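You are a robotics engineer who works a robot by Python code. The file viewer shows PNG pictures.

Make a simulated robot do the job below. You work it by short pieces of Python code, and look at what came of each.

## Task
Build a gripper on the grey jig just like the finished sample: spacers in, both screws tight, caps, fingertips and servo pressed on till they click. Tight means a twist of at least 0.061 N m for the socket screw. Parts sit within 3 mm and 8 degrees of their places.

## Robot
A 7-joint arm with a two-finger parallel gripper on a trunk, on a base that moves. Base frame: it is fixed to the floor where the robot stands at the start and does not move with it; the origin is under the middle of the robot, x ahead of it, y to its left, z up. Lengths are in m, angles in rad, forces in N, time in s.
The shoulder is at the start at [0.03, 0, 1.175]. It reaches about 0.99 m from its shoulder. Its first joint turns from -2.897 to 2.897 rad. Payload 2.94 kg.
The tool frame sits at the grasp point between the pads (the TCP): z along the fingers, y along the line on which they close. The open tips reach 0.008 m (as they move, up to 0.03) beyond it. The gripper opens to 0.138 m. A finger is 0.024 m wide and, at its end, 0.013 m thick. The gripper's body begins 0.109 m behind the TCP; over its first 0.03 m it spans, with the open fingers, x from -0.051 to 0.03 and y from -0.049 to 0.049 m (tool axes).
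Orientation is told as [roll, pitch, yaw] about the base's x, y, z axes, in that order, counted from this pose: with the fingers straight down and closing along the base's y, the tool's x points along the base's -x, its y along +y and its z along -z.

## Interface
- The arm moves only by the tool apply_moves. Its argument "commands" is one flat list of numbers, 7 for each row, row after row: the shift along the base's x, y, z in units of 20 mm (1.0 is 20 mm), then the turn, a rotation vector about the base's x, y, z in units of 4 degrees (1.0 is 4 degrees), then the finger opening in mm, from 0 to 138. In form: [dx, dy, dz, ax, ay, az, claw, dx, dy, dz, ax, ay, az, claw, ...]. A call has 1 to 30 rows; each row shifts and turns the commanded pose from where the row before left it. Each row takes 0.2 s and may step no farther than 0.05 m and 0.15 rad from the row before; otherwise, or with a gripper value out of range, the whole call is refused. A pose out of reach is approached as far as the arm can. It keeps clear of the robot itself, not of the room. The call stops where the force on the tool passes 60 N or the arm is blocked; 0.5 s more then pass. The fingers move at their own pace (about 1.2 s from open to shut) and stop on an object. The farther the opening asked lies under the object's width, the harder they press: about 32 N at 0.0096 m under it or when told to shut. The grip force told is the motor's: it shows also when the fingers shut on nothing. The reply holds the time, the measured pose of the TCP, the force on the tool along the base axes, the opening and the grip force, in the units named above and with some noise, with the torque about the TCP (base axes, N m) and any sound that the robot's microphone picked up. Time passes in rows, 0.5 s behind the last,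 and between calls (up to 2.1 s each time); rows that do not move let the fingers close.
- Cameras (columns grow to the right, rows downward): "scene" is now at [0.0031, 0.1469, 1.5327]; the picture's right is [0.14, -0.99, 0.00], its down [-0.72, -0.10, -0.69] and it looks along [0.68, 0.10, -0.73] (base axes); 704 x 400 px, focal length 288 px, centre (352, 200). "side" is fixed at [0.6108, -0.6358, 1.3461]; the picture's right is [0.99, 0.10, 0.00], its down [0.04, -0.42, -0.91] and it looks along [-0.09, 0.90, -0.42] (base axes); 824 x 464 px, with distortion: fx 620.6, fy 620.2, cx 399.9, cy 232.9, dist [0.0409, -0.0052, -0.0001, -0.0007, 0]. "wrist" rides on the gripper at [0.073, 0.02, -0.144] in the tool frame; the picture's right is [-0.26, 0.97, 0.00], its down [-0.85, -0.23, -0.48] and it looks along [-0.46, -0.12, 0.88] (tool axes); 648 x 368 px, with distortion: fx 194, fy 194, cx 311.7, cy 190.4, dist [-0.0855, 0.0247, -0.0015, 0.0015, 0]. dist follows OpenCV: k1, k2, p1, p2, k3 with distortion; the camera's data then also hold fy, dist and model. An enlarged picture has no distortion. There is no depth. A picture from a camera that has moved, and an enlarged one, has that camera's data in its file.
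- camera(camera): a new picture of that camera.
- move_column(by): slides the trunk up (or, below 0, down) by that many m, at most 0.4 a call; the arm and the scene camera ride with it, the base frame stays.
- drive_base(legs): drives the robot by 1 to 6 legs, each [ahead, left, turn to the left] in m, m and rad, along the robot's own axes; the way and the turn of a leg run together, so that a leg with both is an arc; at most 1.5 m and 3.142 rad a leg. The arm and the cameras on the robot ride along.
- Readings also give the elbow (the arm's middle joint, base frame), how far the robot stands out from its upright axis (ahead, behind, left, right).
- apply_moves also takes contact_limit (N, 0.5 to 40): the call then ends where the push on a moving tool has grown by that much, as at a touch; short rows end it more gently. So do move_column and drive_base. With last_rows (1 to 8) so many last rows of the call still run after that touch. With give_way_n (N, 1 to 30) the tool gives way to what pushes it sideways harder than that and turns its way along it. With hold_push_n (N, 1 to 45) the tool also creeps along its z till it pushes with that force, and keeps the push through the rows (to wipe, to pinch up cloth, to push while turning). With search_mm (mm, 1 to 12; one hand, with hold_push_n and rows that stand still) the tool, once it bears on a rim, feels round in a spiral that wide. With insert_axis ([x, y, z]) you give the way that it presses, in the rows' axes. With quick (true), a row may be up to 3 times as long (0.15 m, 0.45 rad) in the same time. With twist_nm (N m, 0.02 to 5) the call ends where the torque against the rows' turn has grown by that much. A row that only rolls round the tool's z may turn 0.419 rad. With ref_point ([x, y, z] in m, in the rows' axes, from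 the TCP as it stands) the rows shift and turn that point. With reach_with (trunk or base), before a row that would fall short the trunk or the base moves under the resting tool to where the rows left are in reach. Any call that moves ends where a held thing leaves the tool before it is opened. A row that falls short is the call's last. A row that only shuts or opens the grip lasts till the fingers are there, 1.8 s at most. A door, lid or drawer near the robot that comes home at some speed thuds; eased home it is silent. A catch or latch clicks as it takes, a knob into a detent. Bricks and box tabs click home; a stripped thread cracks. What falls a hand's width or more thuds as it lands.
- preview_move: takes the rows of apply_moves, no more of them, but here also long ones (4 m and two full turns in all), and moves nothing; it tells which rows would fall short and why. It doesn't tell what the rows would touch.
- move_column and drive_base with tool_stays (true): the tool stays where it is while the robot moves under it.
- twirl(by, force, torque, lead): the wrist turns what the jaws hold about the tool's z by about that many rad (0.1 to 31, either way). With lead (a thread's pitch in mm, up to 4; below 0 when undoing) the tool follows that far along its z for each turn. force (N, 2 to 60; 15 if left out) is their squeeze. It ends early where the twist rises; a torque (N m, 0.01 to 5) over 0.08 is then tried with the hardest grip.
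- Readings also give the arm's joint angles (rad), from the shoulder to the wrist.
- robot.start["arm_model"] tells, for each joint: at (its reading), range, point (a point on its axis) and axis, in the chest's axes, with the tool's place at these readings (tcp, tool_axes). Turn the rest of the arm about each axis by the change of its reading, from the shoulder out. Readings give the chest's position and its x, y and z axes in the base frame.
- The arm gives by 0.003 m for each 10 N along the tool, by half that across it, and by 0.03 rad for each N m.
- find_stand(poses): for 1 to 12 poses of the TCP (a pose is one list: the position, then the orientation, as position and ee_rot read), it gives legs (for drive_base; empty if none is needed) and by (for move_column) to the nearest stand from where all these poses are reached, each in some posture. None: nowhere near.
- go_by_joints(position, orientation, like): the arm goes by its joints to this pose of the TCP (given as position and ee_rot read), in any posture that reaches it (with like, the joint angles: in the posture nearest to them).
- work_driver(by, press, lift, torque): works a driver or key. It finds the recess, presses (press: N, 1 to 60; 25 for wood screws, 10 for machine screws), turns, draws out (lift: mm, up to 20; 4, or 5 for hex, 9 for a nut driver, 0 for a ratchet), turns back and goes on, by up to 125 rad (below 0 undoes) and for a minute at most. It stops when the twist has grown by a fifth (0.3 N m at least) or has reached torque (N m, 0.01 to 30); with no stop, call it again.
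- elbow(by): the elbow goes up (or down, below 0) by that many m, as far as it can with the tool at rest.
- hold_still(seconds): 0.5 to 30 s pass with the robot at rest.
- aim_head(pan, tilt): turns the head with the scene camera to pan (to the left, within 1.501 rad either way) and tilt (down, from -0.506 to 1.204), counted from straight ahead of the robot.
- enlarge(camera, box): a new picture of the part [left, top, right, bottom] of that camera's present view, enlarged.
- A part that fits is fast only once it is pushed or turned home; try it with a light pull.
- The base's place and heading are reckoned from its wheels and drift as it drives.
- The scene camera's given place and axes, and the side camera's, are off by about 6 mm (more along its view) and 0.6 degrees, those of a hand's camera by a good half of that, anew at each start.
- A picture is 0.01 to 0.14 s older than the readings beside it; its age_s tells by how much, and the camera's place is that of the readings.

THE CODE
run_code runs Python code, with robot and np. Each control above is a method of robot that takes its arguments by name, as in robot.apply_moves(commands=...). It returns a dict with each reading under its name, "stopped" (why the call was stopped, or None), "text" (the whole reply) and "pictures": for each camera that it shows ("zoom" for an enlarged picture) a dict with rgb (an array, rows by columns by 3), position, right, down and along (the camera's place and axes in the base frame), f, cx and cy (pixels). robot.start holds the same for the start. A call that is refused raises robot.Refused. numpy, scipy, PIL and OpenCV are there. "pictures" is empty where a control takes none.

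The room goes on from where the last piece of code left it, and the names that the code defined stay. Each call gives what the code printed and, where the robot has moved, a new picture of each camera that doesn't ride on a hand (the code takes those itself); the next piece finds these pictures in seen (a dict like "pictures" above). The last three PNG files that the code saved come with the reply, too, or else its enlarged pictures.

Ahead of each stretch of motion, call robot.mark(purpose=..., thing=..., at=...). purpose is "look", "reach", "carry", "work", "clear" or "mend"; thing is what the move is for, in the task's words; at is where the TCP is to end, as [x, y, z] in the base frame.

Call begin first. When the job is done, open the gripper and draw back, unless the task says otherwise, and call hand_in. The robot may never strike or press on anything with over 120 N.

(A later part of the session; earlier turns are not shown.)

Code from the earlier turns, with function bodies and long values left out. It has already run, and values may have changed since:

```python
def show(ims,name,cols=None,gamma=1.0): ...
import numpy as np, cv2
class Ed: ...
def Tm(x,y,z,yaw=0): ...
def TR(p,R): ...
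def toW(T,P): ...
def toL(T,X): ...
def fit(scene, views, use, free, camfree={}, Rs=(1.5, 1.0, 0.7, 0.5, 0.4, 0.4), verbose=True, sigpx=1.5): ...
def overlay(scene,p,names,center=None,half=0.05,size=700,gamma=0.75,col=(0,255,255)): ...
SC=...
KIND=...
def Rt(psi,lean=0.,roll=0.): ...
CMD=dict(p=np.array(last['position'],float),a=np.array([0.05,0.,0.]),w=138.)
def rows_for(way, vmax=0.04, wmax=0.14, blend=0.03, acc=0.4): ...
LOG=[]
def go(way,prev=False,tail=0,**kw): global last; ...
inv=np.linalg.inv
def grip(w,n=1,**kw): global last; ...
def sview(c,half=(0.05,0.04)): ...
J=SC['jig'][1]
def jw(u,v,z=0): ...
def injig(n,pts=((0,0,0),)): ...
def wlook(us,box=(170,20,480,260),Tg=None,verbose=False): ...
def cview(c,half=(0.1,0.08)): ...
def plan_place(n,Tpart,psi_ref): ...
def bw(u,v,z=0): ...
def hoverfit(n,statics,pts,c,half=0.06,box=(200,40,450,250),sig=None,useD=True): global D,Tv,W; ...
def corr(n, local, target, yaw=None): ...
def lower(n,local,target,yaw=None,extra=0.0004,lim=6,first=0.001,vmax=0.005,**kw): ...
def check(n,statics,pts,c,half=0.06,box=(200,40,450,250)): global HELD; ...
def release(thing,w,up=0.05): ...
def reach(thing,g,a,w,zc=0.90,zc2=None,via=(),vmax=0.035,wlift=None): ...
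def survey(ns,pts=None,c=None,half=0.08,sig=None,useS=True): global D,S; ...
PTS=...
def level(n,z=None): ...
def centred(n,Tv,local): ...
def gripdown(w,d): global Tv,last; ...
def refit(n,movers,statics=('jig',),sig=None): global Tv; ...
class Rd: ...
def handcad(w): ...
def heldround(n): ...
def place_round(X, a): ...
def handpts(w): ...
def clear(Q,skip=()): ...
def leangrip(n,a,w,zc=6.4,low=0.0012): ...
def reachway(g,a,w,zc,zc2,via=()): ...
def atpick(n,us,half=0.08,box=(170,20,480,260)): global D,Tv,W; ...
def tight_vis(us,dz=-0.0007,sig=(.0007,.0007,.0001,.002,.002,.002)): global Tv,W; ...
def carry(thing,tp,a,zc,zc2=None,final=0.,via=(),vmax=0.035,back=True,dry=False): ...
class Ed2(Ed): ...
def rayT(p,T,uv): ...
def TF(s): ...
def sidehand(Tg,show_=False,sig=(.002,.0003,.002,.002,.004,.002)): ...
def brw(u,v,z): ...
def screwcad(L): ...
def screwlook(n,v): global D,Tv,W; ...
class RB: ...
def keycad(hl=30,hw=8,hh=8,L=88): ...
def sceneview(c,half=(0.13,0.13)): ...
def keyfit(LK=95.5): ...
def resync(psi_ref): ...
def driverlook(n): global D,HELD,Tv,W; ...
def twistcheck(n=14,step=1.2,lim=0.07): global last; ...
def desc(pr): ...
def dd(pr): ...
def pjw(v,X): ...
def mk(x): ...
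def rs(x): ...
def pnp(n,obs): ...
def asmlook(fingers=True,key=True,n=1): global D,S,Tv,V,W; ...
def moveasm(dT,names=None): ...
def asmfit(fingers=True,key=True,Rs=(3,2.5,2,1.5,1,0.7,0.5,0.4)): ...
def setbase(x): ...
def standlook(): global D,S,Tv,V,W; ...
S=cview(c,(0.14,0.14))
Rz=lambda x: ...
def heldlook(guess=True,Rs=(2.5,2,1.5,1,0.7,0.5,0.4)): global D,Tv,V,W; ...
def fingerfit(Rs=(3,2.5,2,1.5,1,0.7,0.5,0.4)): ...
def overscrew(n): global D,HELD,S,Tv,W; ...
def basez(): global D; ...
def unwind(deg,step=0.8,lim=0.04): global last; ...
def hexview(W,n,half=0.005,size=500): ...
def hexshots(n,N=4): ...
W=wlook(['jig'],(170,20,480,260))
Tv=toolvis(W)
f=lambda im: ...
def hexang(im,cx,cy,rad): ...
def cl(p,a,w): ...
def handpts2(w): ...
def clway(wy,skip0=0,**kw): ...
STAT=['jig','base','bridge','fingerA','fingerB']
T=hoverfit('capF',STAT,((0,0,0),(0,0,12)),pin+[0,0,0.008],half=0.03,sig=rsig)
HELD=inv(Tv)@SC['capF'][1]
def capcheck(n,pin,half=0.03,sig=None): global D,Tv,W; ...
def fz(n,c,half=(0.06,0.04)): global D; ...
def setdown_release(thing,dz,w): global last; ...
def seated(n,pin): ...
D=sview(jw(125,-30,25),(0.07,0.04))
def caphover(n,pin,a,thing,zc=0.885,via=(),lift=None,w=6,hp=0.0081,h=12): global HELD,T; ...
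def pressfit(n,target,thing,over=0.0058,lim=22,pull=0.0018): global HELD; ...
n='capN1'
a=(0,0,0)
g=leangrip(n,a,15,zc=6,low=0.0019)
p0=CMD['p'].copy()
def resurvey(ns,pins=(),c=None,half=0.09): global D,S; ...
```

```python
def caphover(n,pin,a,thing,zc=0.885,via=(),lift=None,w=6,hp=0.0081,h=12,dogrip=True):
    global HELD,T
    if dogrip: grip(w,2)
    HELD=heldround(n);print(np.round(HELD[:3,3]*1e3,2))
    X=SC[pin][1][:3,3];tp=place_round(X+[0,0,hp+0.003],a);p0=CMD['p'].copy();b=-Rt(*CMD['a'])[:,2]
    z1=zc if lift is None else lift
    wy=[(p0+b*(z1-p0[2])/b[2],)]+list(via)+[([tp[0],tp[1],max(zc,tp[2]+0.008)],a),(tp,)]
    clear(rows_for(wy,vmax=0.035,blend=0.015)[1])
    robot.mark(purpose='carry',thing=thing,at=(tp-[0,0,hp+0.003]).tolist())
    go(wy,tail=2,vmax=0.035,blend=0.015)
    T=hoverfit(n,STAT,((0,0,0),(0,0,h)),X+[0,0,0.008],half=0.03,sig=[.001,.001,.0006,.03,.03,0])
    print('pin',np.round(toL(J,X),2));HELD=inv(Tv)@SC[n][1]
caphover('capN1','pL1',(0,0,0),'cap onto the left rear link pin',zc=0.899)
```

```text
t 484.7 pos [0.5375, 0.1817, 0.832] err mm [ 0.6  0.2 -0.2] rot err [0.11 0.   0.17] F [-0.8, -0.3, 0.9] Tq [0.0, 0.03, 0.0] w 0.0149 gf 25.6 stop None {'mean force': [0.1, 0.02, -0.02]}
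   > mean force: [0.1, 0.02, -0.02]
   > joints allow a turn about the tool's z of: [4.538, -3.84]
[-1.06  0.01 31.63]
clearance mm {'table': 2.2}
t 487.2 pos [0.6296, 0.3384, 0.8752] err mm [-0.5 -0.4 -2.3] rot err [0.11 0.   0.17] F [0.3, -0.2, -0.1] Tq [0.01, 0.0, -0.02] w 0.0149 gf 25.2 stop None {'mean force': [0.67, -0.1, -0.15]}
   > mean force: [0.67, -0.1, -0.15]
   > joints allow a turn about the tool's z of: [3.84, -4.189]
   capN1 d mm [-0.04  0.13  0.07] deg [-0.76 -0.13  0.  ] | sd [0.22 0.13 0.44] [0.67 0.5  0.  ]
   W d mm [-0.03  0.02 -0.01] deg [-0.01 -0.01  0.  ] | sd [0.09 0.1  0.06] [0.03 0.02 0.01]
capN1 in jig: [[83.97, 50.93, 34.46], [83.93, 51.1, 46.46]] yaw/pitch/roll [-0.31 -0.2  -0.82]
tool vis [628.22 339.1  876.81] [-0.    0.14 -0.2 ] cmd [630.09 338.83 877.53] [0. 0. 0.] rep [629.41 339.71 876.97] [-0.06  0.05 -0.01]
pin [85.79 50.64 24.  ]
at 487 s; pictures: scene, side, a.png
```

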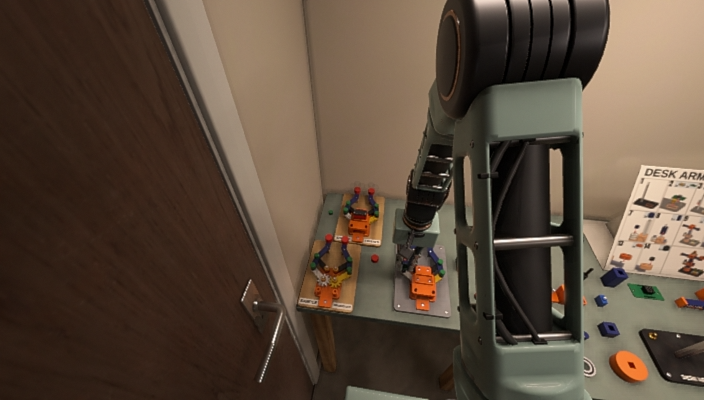

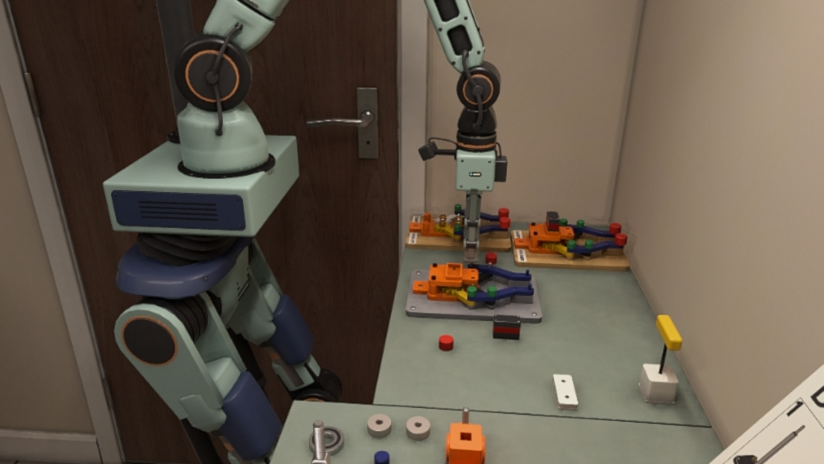

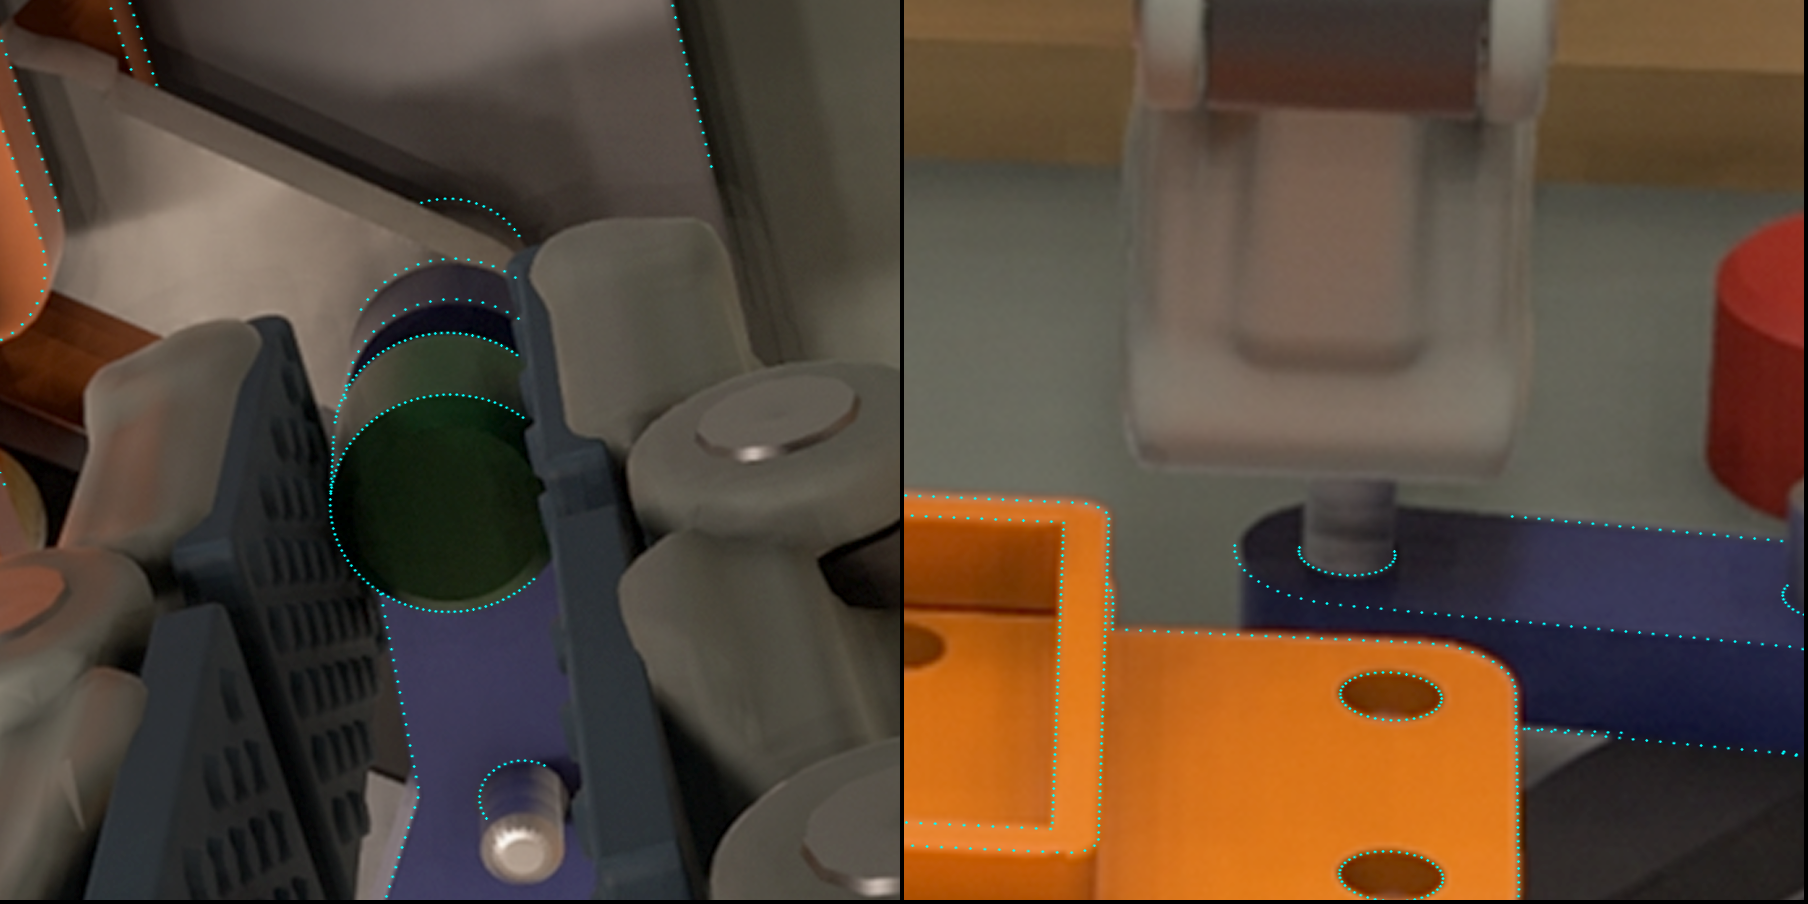

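```python
Ts=sidehand(Tv);xs=toL(J,(Ts@HELD)[:3,3]);print('cap by side cam',xs)
xw=toL(J,SC['capN1'][1][:3,3]);bias=0.4*(xs[0]-xw[0])
ok=pressfit('capN1',jw(85.85-bias,50.64,24.3),'cap onto the left rear link pin')
fz('fingerA',jw(115,40,22))
show([overlay(SC,D,['fingerA','jig'],jw(105,46,22),0.045,800)],'a.png')
```

```text
side tool [628.58 339.08 876.83] [-0.01  0.05 -0.21]
cap by side cam [84.2814 50.9113 34.4802]
d [  1.76  -0.28 -10.16]
t 488.8 pos [0.6327, 0.3393, 0.8678] err mm [ 0.9  0.7 -0.8] rot err [0.11 0.   0.17] F [-0.5, -0.3, -0.5] Tq [-0.01, 0.04, 0.03] w 0.0149 gf 26.1 stop None {}
   > joints allow a turn about the tool's z of: [3.84, -4.189]
t 489.9 pos [0.6316, 0.3387, 0.8655] err mm [-0.2  0.1  3.9] rot err [0.06 0.   0.06] F [-1.1, -0.2, 13.6] Tq [-0.01, 0.02, -0.01] w 0.0149 gf 25.1 stop None {}
   > joints allow a turn about the tool's z of: [3.84, -4.189]
   > heard: snap
t 491.0 pos [0.6318, 0.3383, 0.8678] err mm [-0.  -0.3 -1.4] rot err [0.11 0.   0.11] F [-0.9, -0.5, -1.6] Tq [0.07, 0.02, -0.01] w 0.0146 gf 24.8 stop None {'mean force': [-0.88, -1.16, -1.37]}
   > mean force: [-0.88, -1.16, -1.37]
   > joints allow a turn about the tool's z of: [3.84, -4.189]
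fingerA [[85.65, 50.92, 18.96], [117.65, 47.44, 18.43], [156.05, 24.26, 17.34]]
at 491 s; pictures: scene, side, a.png
```

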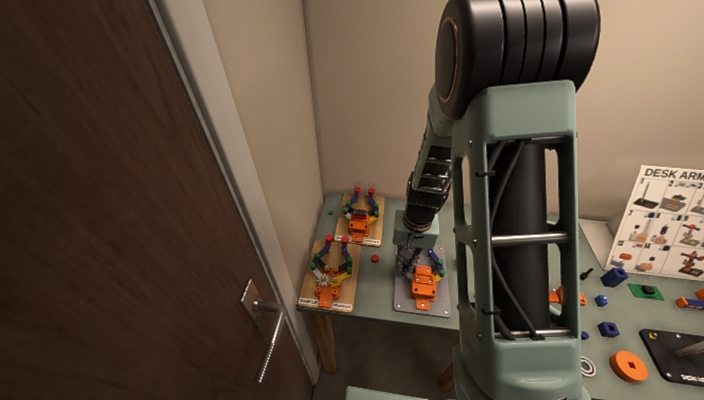

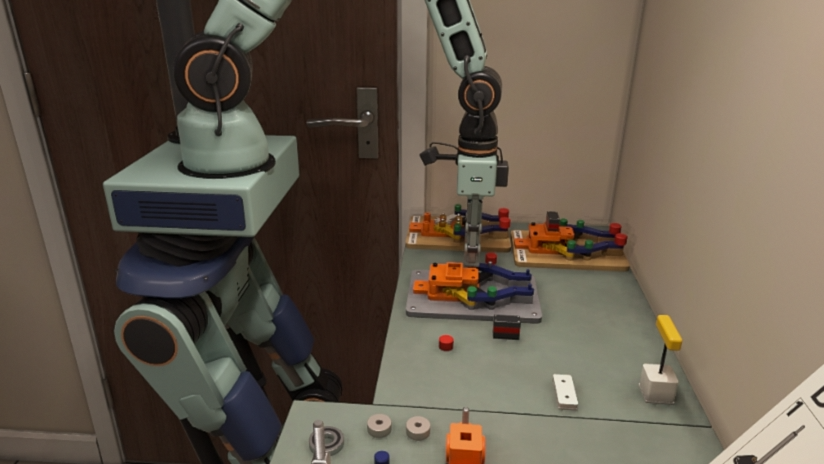

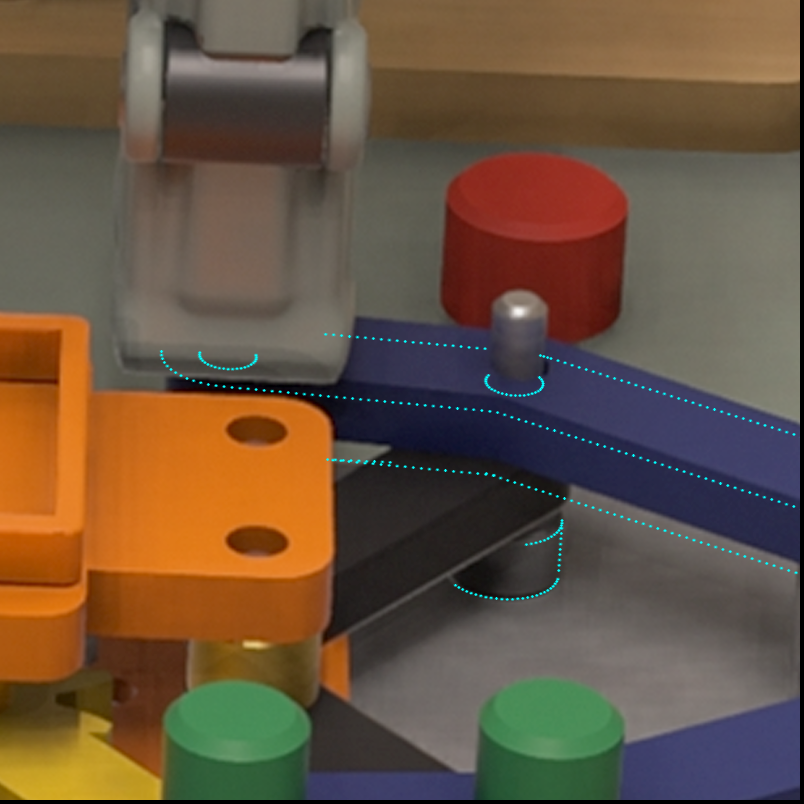

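```python
n='capL';a=(90,9,0);g=leangrip(n,a,15,zc=7,low=0.0016);print(g)
C0={k:(v.copy() if hasattr(v,'copy') else v) for k,v in CMD.items()};CMD['w']=20.5
back=-Rt(*a)[:,2];p0=CMD['p'].copy()
wy=[(p0+[0,0,0.035],),([0.74,0.46,0.935],(60,6,0),23),(g+back*(0.93-g[2])/back[2],a,23),(g,)]
Q=rows_for(wy,vmax=0.035,blend=0.02)[1];Qd=np.concatenate([np.linspace(x,y,3,endpoint=False) for x,y in zip(Q[:-1],Q[1:])]+[Q[-1:]]);clear(Qd);clear(Q[-1:]);go(wy,prev=True,vmax=0.035,blend=0.02)
CMD.update(C0)
print([(l['t'],l['position'],l['ee_rot']) for l in LOG if l['position'][1]>0.55])
```

```text
[0.8276 0.5793 0.8335]
clearance mm {'wally': 16.8, 'table': 1.3, 'board2': 17.0, 's2servo': 22.4, 's2fing': 23.8}
clearance mm {'wally': 16.8, 'table': 1.3, 'board2': 17.2, 's2fing': 23.8}
17 rows every row is in reach
[(105.8, [0.7754, 0.5821, 0.8333], [-0.005, -0.172, 1.486]), (106.8, [0.7755, 0.582, 0.8332], [-0.004, -0.173, 1.477]), (116.9, [0.8693, 0.5783, 0.834], [0.003, -0.207, 1.049]), (118.1, [0.8692, 0.5784, 0.8341], [0.003, -0.209, 1.049])]
at 491 s; pictures: scene, side
```

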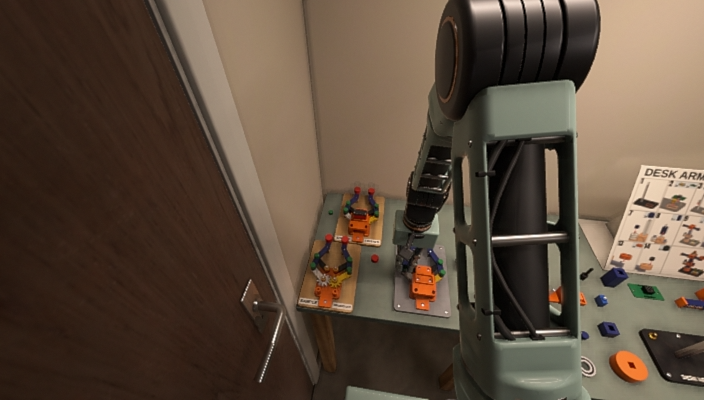

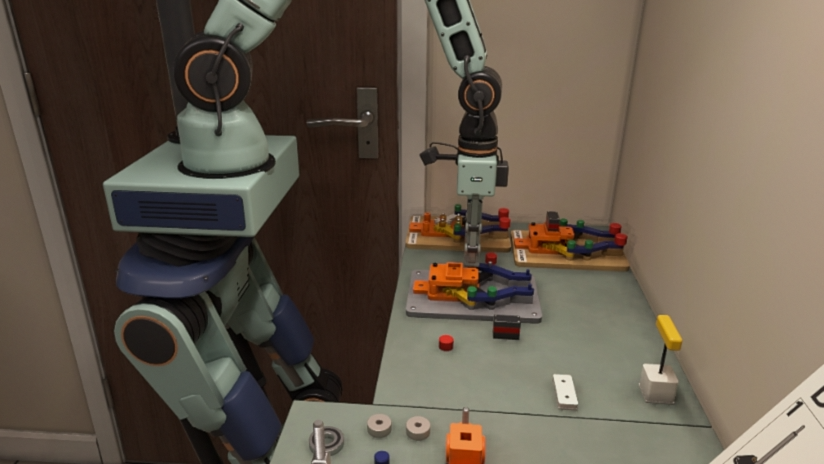

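```python
setdown_release('cap',0.0022,20.5);SC['capN1']=(SC['capN1'][0],Tm(*jw(85.8,50.7,24.4)))
g=leangrip(n,a,15,zc=7,low=0.0019)
wy=[(CMD['p']+[0,0,0.037],),([0.74,0.46,0.935],(60,6,0),23),(g+back*(0.93-g[2])/back[2],a,23),(g,)]
robot.mark(purpose='reach',thing='cap',at=g.tolist())
go(wy,tail=2,vmax=0.035,blend=0.02)
Tg=TR(CMD['p'],Rt(*CMD['a']))
W=wlook([],(230,60,420,230),Tg);Tv=Tg.copy()
fit(SC,{'W':W},{'W':[n]},{n:[.002,.002,0,0,0,0]},{},Rs=(2.5,2,1.5,1,0.7,0.5,0.4),verbose=False)
c=SC[n][1][:3,3];print(c,'part in tool',np.round(toL(Tv,c),2),'mid',np.round(toL(Tv,c+[0,0,0.006]),2))
show([overlay(SC,W,[n],c,0.05,700)],'a.png')
resurvey(['base','bridge','fingerA','fingerB','capN1'],['pL2'])
```

```text
t 491.7 pos [0.6333, 0.3385, 0.8669] err mm [ 1.5 -0.1 -0.1] rot err [ 0.11 -0.06  0.11] F [0.1, -0.4, 0.3] Tq [0.03, -0.03, 0.03] w 0.0204 gf 0.0 stop None {}
   > joints allow a turn about the tool's z of: [3.84, -4.189]
t 495.6 pos [0.8263, 0.5808, 0.8334] err mm [-1.3  1.5 -0.4] rot err [-0.12 -0.    0.13] F [-0.2, 0.2, -0.6] Tq [-0.01, 0.0, 0.02] w 0.0224 gf 0.1 stop None {'mean force': [-0.26, 0.12, 0.05]}
   > mean force: [-0.26, 0.12, 0.05]
   > joints allow a turn about the tool's z of: [4.538, -2.094]
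[0.8283 0.5822 0.8008] part in tool [ 2.29 -0.74 33.08] mid [ 1.36 -0.74 27.15]
base in jig: [[0.16, 0.29, -0.18], [73.16, 0.14, -0.1]] yaw/pitch/roll [-0.12 -0.06 -0.15]
bridge in jig: [[23.36, 22.94, 26.08], [22.95, -21.06, 26.03], [88.16, 0.34, 26.23]] yaw/pitch/roll [-0.53 -0.16  0.06]
fingerA in jig: [[85.92, 50.56, 16.07], [117.9, 46.94, 16.18], [156.22, 23.61, 16.4]] yaw/pitch/roll [-0.2  -0.16 -0.28]
fingerB in jig: [[85.09, -50.53, 16.29], [117.1, -47.11, 16.21], [155.56, -24.01, 16.2]] yaw/pitch/roll [-0.14  0.17  0.25]
capN1 in jig: [[86.54, 50.12, 24.51]] yaw/pitch/roll [-0.4  -0.04  0.01]
pL2 in jig: [[118.1, 47.53, 24.0]] yaw/pitch/roll [-0.  0.  0.]
at 496 s; pictures: scene, side, a.png, b.png
```

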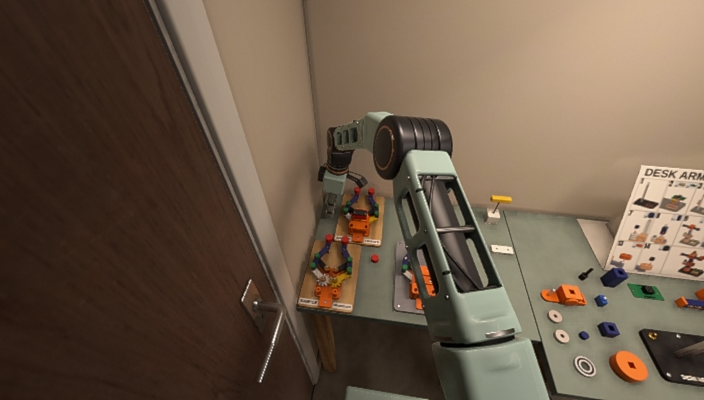

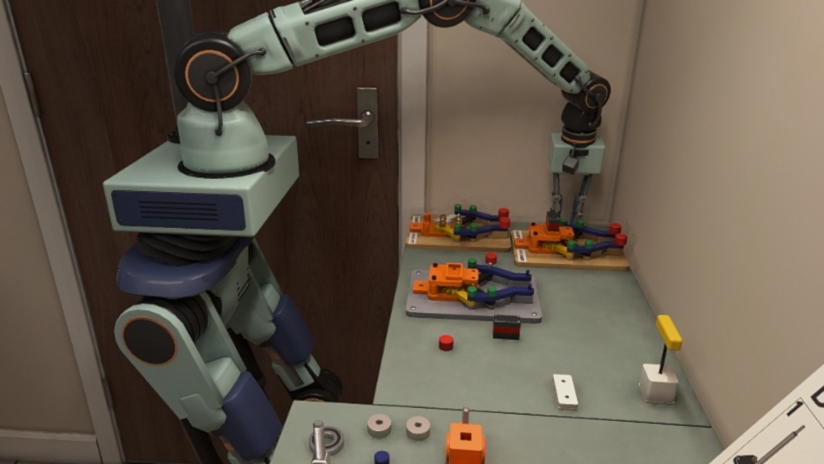

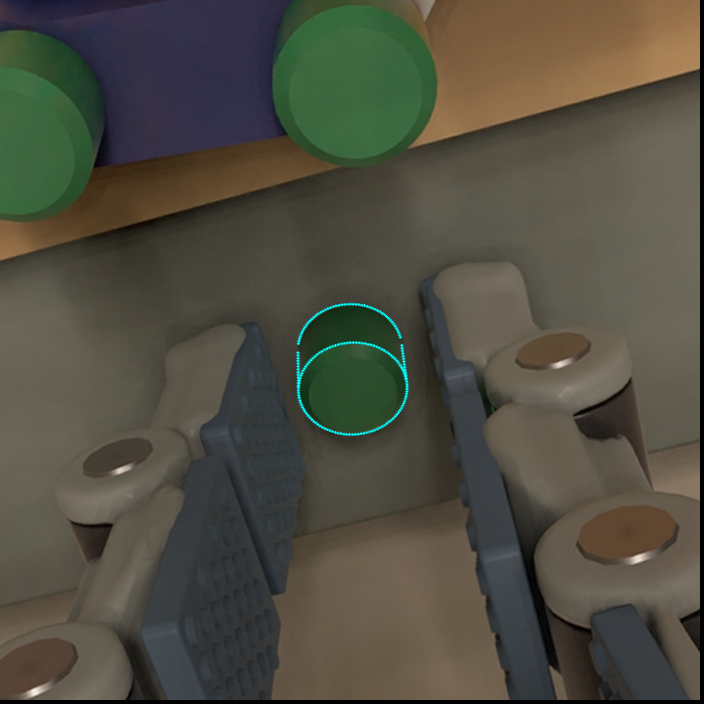

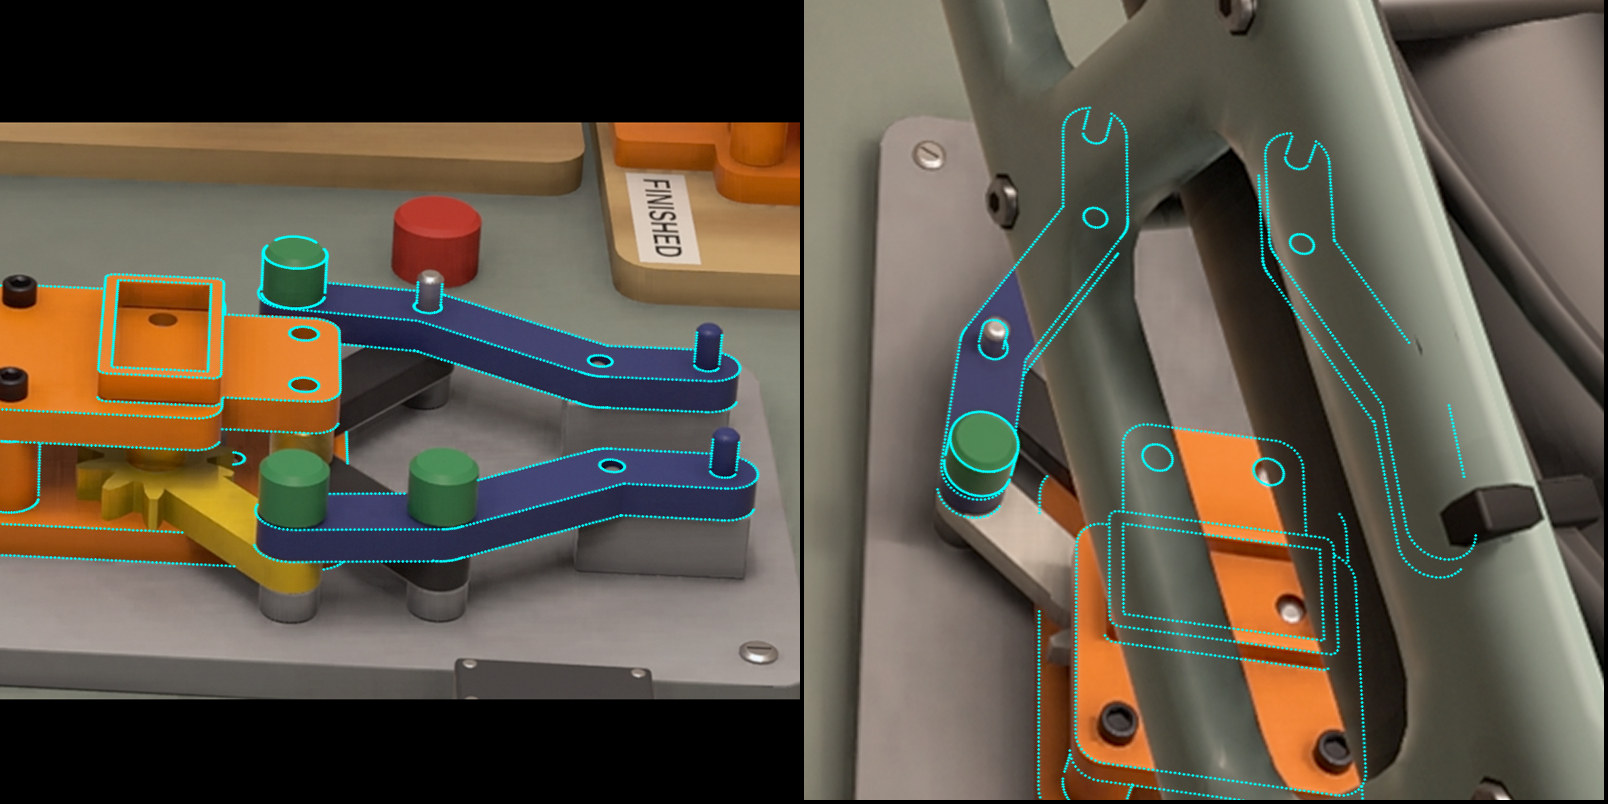

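```python
gripdown(6,[0.0006,0,-0.0004])
caphover('capL','pL2',(0,9,0),'cap onto the left front link pin',zc=0.905,lift=0.93,via=[([0.75,0.46,0.935],(45,9,0))],dogrip=False)
Ts=sidehand(Tv);xs=toL(J,(Ts@HELD)[:3,3]);print('cap by side cam',xs)
```

```text
t 496.7 pos [0.8286, 0.5817, 0.8325] err mm [ 0.4  2.4 -0.9] rot err [-0.12 -0.11  0.11] F [-0.4, 0.1, 0.4] Tq [0.02, -0.01, 0.03] w 0.0151 gf 28.0 stop None {'mean force': [-0.55, -0.15, -0.23]}
   > mean force: [-0.55, -0.15, -0.23]
   > joints allow a turn about the tool's z of: [4.538, -2.094]
[ 2.23  0.   32.68]
clearance mm {'wally': 16.9, 'table': 1.8, 'board2': 17.0, 's2servo': 23.1, 's2fing': 23.7}
t 500.6 pos [0.6601, 0.3359, 0.8777] err mm [-0.5 -0.1 -0.8] rot err [0.23 0.18 0.38] F [-0.5, 0.4, 0.5] Tq [0.04, -0.02, 0.01] w 0.0151 gf 27.4 stop None {'mean force': [0.45, 0.24, -0.2]}
   > mean force: [0.45, 0.24, -0.2]
   > joints allow a turn about the tool's z of: [4.014, -4.189]
   capL d mm [-0.37  0.16 -0.13] deg [-0.2  -0.51  0.  ] | sd [0.29 0.12 0.43] [0.6 0.5 0. ]
   W d mm [ 0.01  0.05 -0.03] deg [-0.02 -0.   -0.01] | sd [0.08 0.1  0.06] [0.03 0.02 0.02]
capL in jig: [[116.49, 47.45, 34.52], [116.39, 47.55, 46.52]] yaw/pitch/roll [-90.21  -0.48   0.49]
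tool vis [659.35 335.86 878.06] [ 0.23  8.98 -0.3 ] cmd [660.57 335.96 878.53] [0. 9. 0.] rep [661.92 336.75 878.5 ] [0.36 8.96 0.1 ]
pin [118.1   47.53  24.  ]
side tool [659.58 335.92 878.01] [ 0.23  8.93 -0.27]
cap by side cam [116.6956  47.5288  34.4698]
at 501 s; pictures: scene, side, a.png
```

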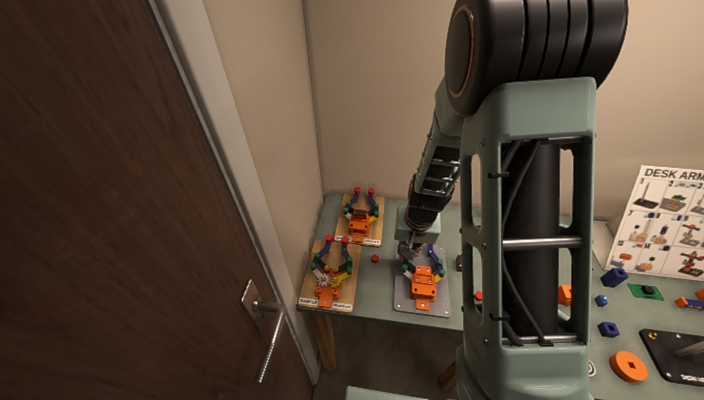

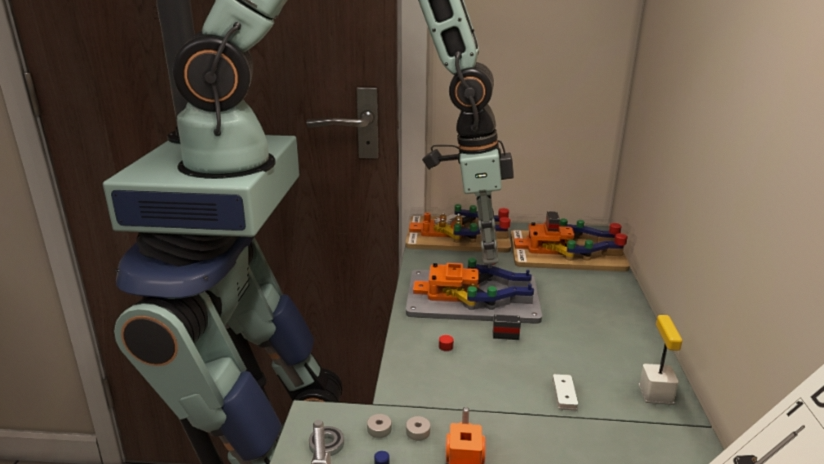

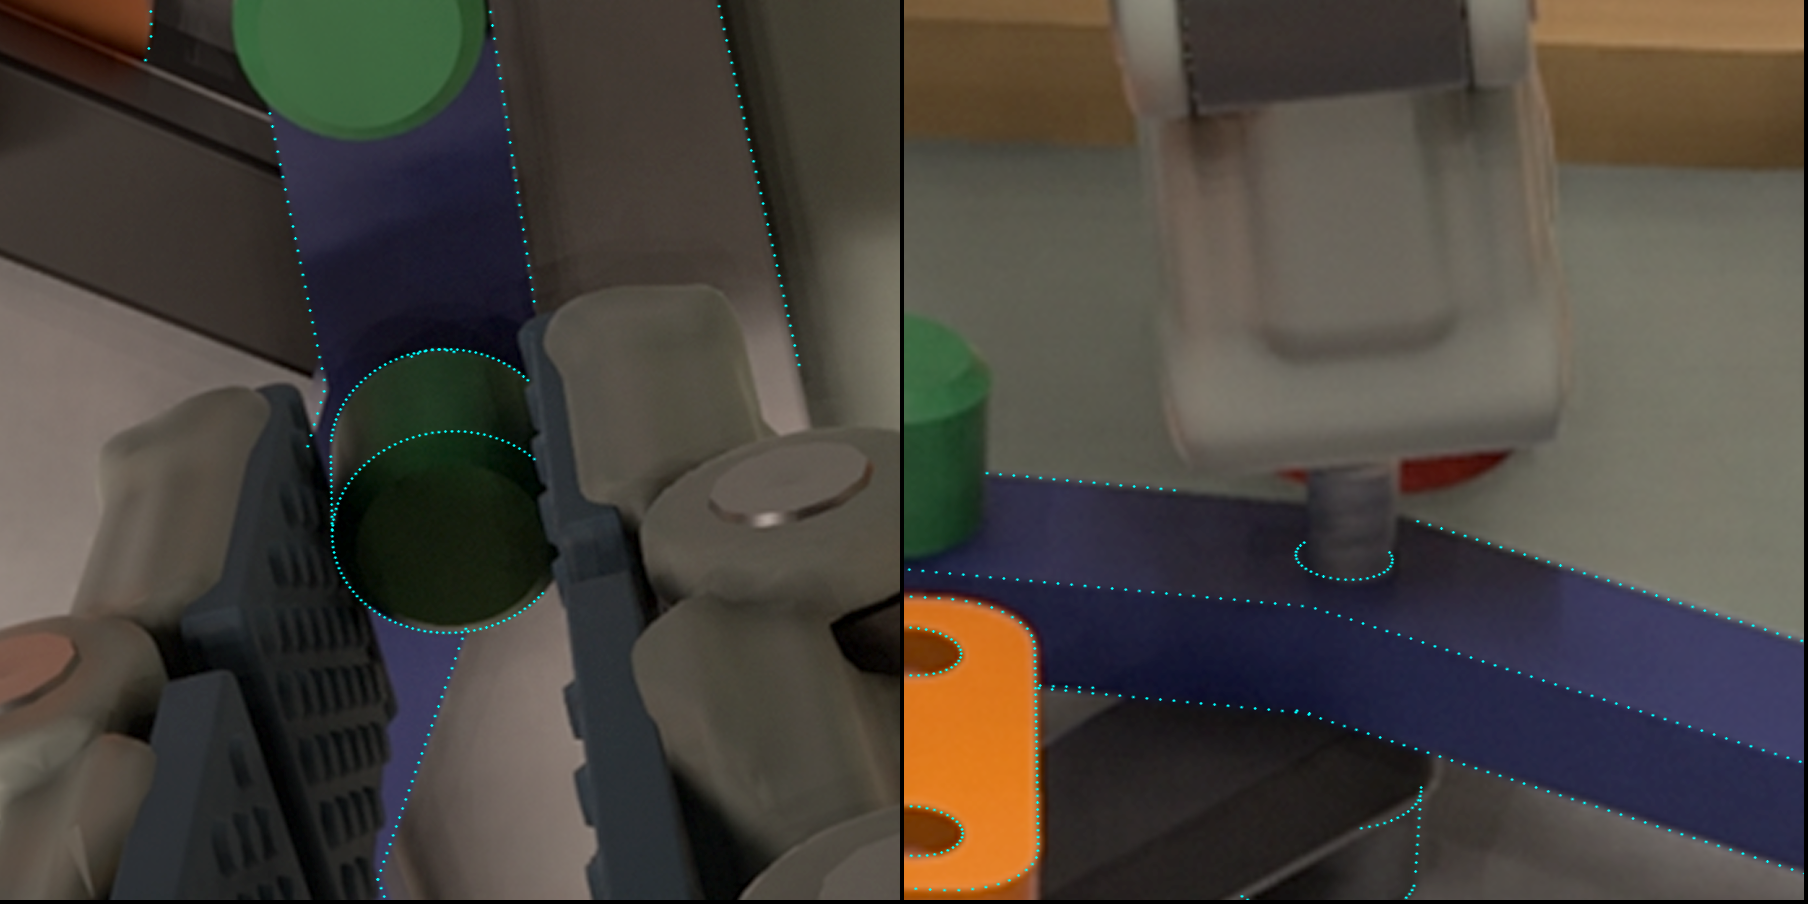

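```python
ok=pressfit('capL',jw(118.0,47.35,24.3),'cap onto the left front link pin',over=0.0062,pull=0.0014)
fz('fingerA',jw(125,40,22))
show([overlay(SC,D,['fingerA','jig'],jw(118,46,22),0.045,800)],'a.png')
```

```text
d [  1.51  -0.09 -10.22]
t 502.1 pos [0.6625, 0.3355, 0.8687] err mm [ 0.4 -0.4 -0.8] rot err [0.23 0.18 0.38] F [-0.6, -0.5, -0.8] Tq [-0.05, 0.03, -0.02] w 0.0151 gf 27.4 stop None {}
   > joints allow a turn about the tool's z of: [4.014, -4.189]
t 503.5 pos [0.6623, 0.3366, 0.8663] err mm [0.2 0.7 4.2] rot err [ 0.17 -0.11  0.31] F [-2.2, -0.3, 15.5] Tq [-0.04, 0.06, -0.02] w 0.0151 gf 28.0 stop None {}
   > joints allow a turn about the tool's z of: [4.014, -4.189]
   > heard: snap
t 504.6 pos [0.6621, 0.3361, 0.869] err mm [ 0.   0.2 -0.7] rot err [0.11 0.12 0.25] F [0.1, -0.4, -2.2] Tq [0.03, 0.0, -0.01] w 0.0151 gf 27.8 stop None {'mean force': [-0.17, 0.12, -1.46]}
   > mean force: [-0.17, 0.12, -1.46]
   > joints allow a turn about the tool's z of: [4.014, -4.189]
fingerA [[85.75, 50.56, 17.01], [117.74, 46.95, 16.95], [156.05, 23.61, 16.82]]
at 505 s; pictures: scene, side, a.png
```

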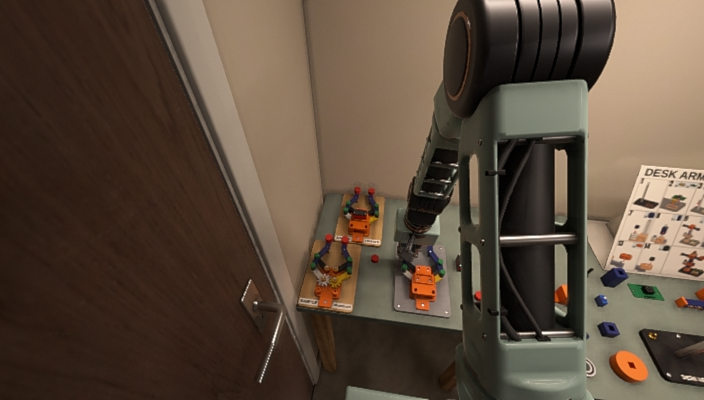

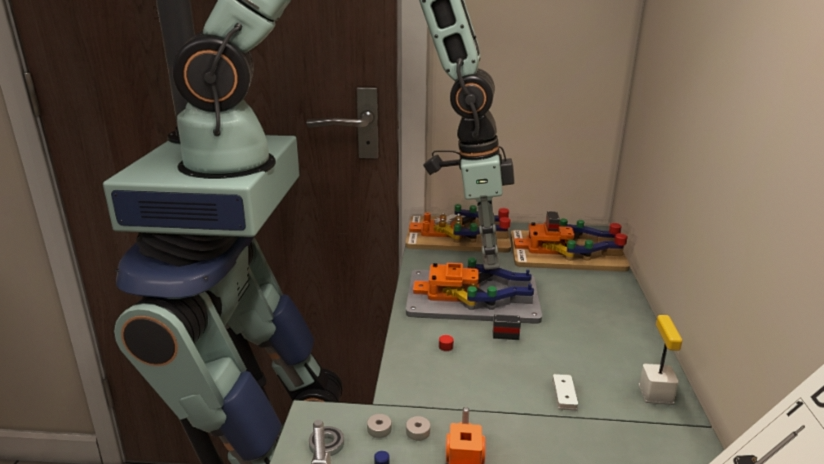

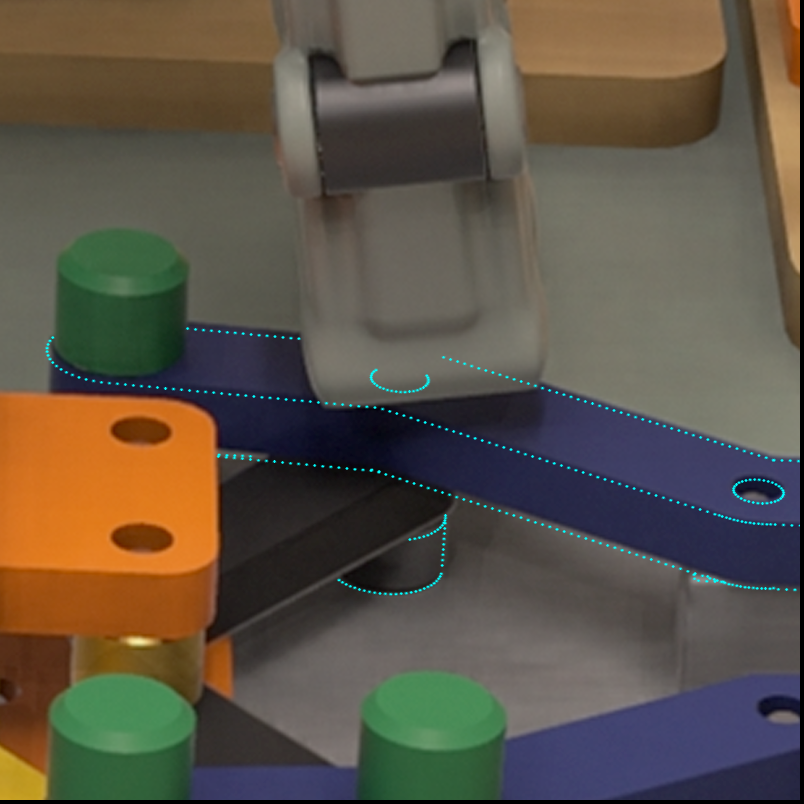

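```python
setdown_release('cap',0.0013,20.5);SC['capL']=(SC['capL'][0],Tm(*jw(118.0,47.3,24.4)))
n='redL';a=(0,0,0);g=leangrip(n,a,22,zc=8,low=0.0025);print(g)
p0=CMD['p'].copy()
wy=[(p0+[-0.002,0,0.022],),([g[0],g[1],0.882],a,31),(g,)];clear(rows_for(wy,vmax=0.035,blend=0.012)[1])
robot.mark(purpose='reach',thing='fingertip',at=g.tolist())
go(wy,tail=2,vmax=0.035,blend=0.012)
atpick(n,['jig','base','bridge'],half=0.06)
resurvey(['base','bridge','fingerA','fingerB','capN1','capL','capF','capN2'])
for f_,s in (('fingerA',-1),('fingerB',1)): print(f_,toL(J,toW(SC[f_][1],(94.4,26.7*s,8))))
```

```text
t 505.3 pos [0.663, 0.3348, 0.8677] err mm [ 0.9 -1.1 -0.7] rot err [0.11 0.   0.25] F [0.1, 0.2, 0.2] Tq [-0.02, 0.01, 0.02] w 0.0202 gf 0.1 stop None {}
   > joints allow a turn about the tool's z of: [4.014, -4.189]
[0.6695 0.4211 0.8331]
clearance mm {'table': 2.3, 'board2': 24.0, 'board1': 11.9, 's1': 15.4}
t 507.2 pos [0.6704, 0.4218, 0.8329] err mm [ 0.9  0.7 -0.2] rot err [0.17 0.29 0.17] F [0.7, 0.6, 0.1] Tq [-0.02, -0.02, -0.02] w 0.0311 gf 0.1 stop None {'mean force': [-0.11, 0.23, -0.36]}
   > mean force: [-0.11, 0.23, -0.36]
   > joints allow a turn about the tool's z of: [3.665, -4.189]
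tool vis [669.55 422.19 833.76] [ 0.09 -0.49  0.29] cmd [669.47 421.05 833.15] [0. 0. 0.] rep [670.87 422.62 832.88] [ 0.03 -0.33  0.27]
part in tool [-0.2  -1.31 32.95] mid [-0.14 -1.28 26.95] tip low corner z 3.07
base in jig: [[0.18, 0.23, -0.14], [73.18, 0.27, -0.07]] yaw/pitch/roll [ 0.04 -0.06 -0.16]
bridge in jig: [[23.26, 22.89, 26.12], [23.02, -21.11, 26.09], [88.14, 0.54, 26.29]] yaw/pitch/roll [-0.31 -0.17  0.04]
fingerA in jig: [[85.77, 50.89, 16.13], [117.77, 47.35, 16.11], [156.14, 24.1, 16.16]] yaw/pitch/roll [-0.07  0.05 -0.21]
fingerB in jig: [[85.35, -49.78, 15.86], [117.34, -46.18, 15.68], [155.66, -22.85, 15.54]] yaw/pitch/roll [0.18 0.34 0.19]
capN1 in jig: [[86.45, 50.36, 24.57]] yaw/pitch/roll [-0.4  -0.08  0.01]
capL in jig: [[118.32, 47.39, 24.55]] yaw/pitch/roll [-0.4  -0.06  0.05]
capF in jig: [[117.54, -46.59, 24.19]] yaw/pitch/roll [-0.4  -0.36  0.07]
capN2 in jig: [[85.49, -50.12, 24.32]] yaw/pitch/roll [-0.4  -0.08  0.32]
fingerA [180.1446  24.0962  24.1363]
fingerB [179.7109 -22.8048  23.3954]
at 507 s; pictures: scene, side, a.png, b.png
```

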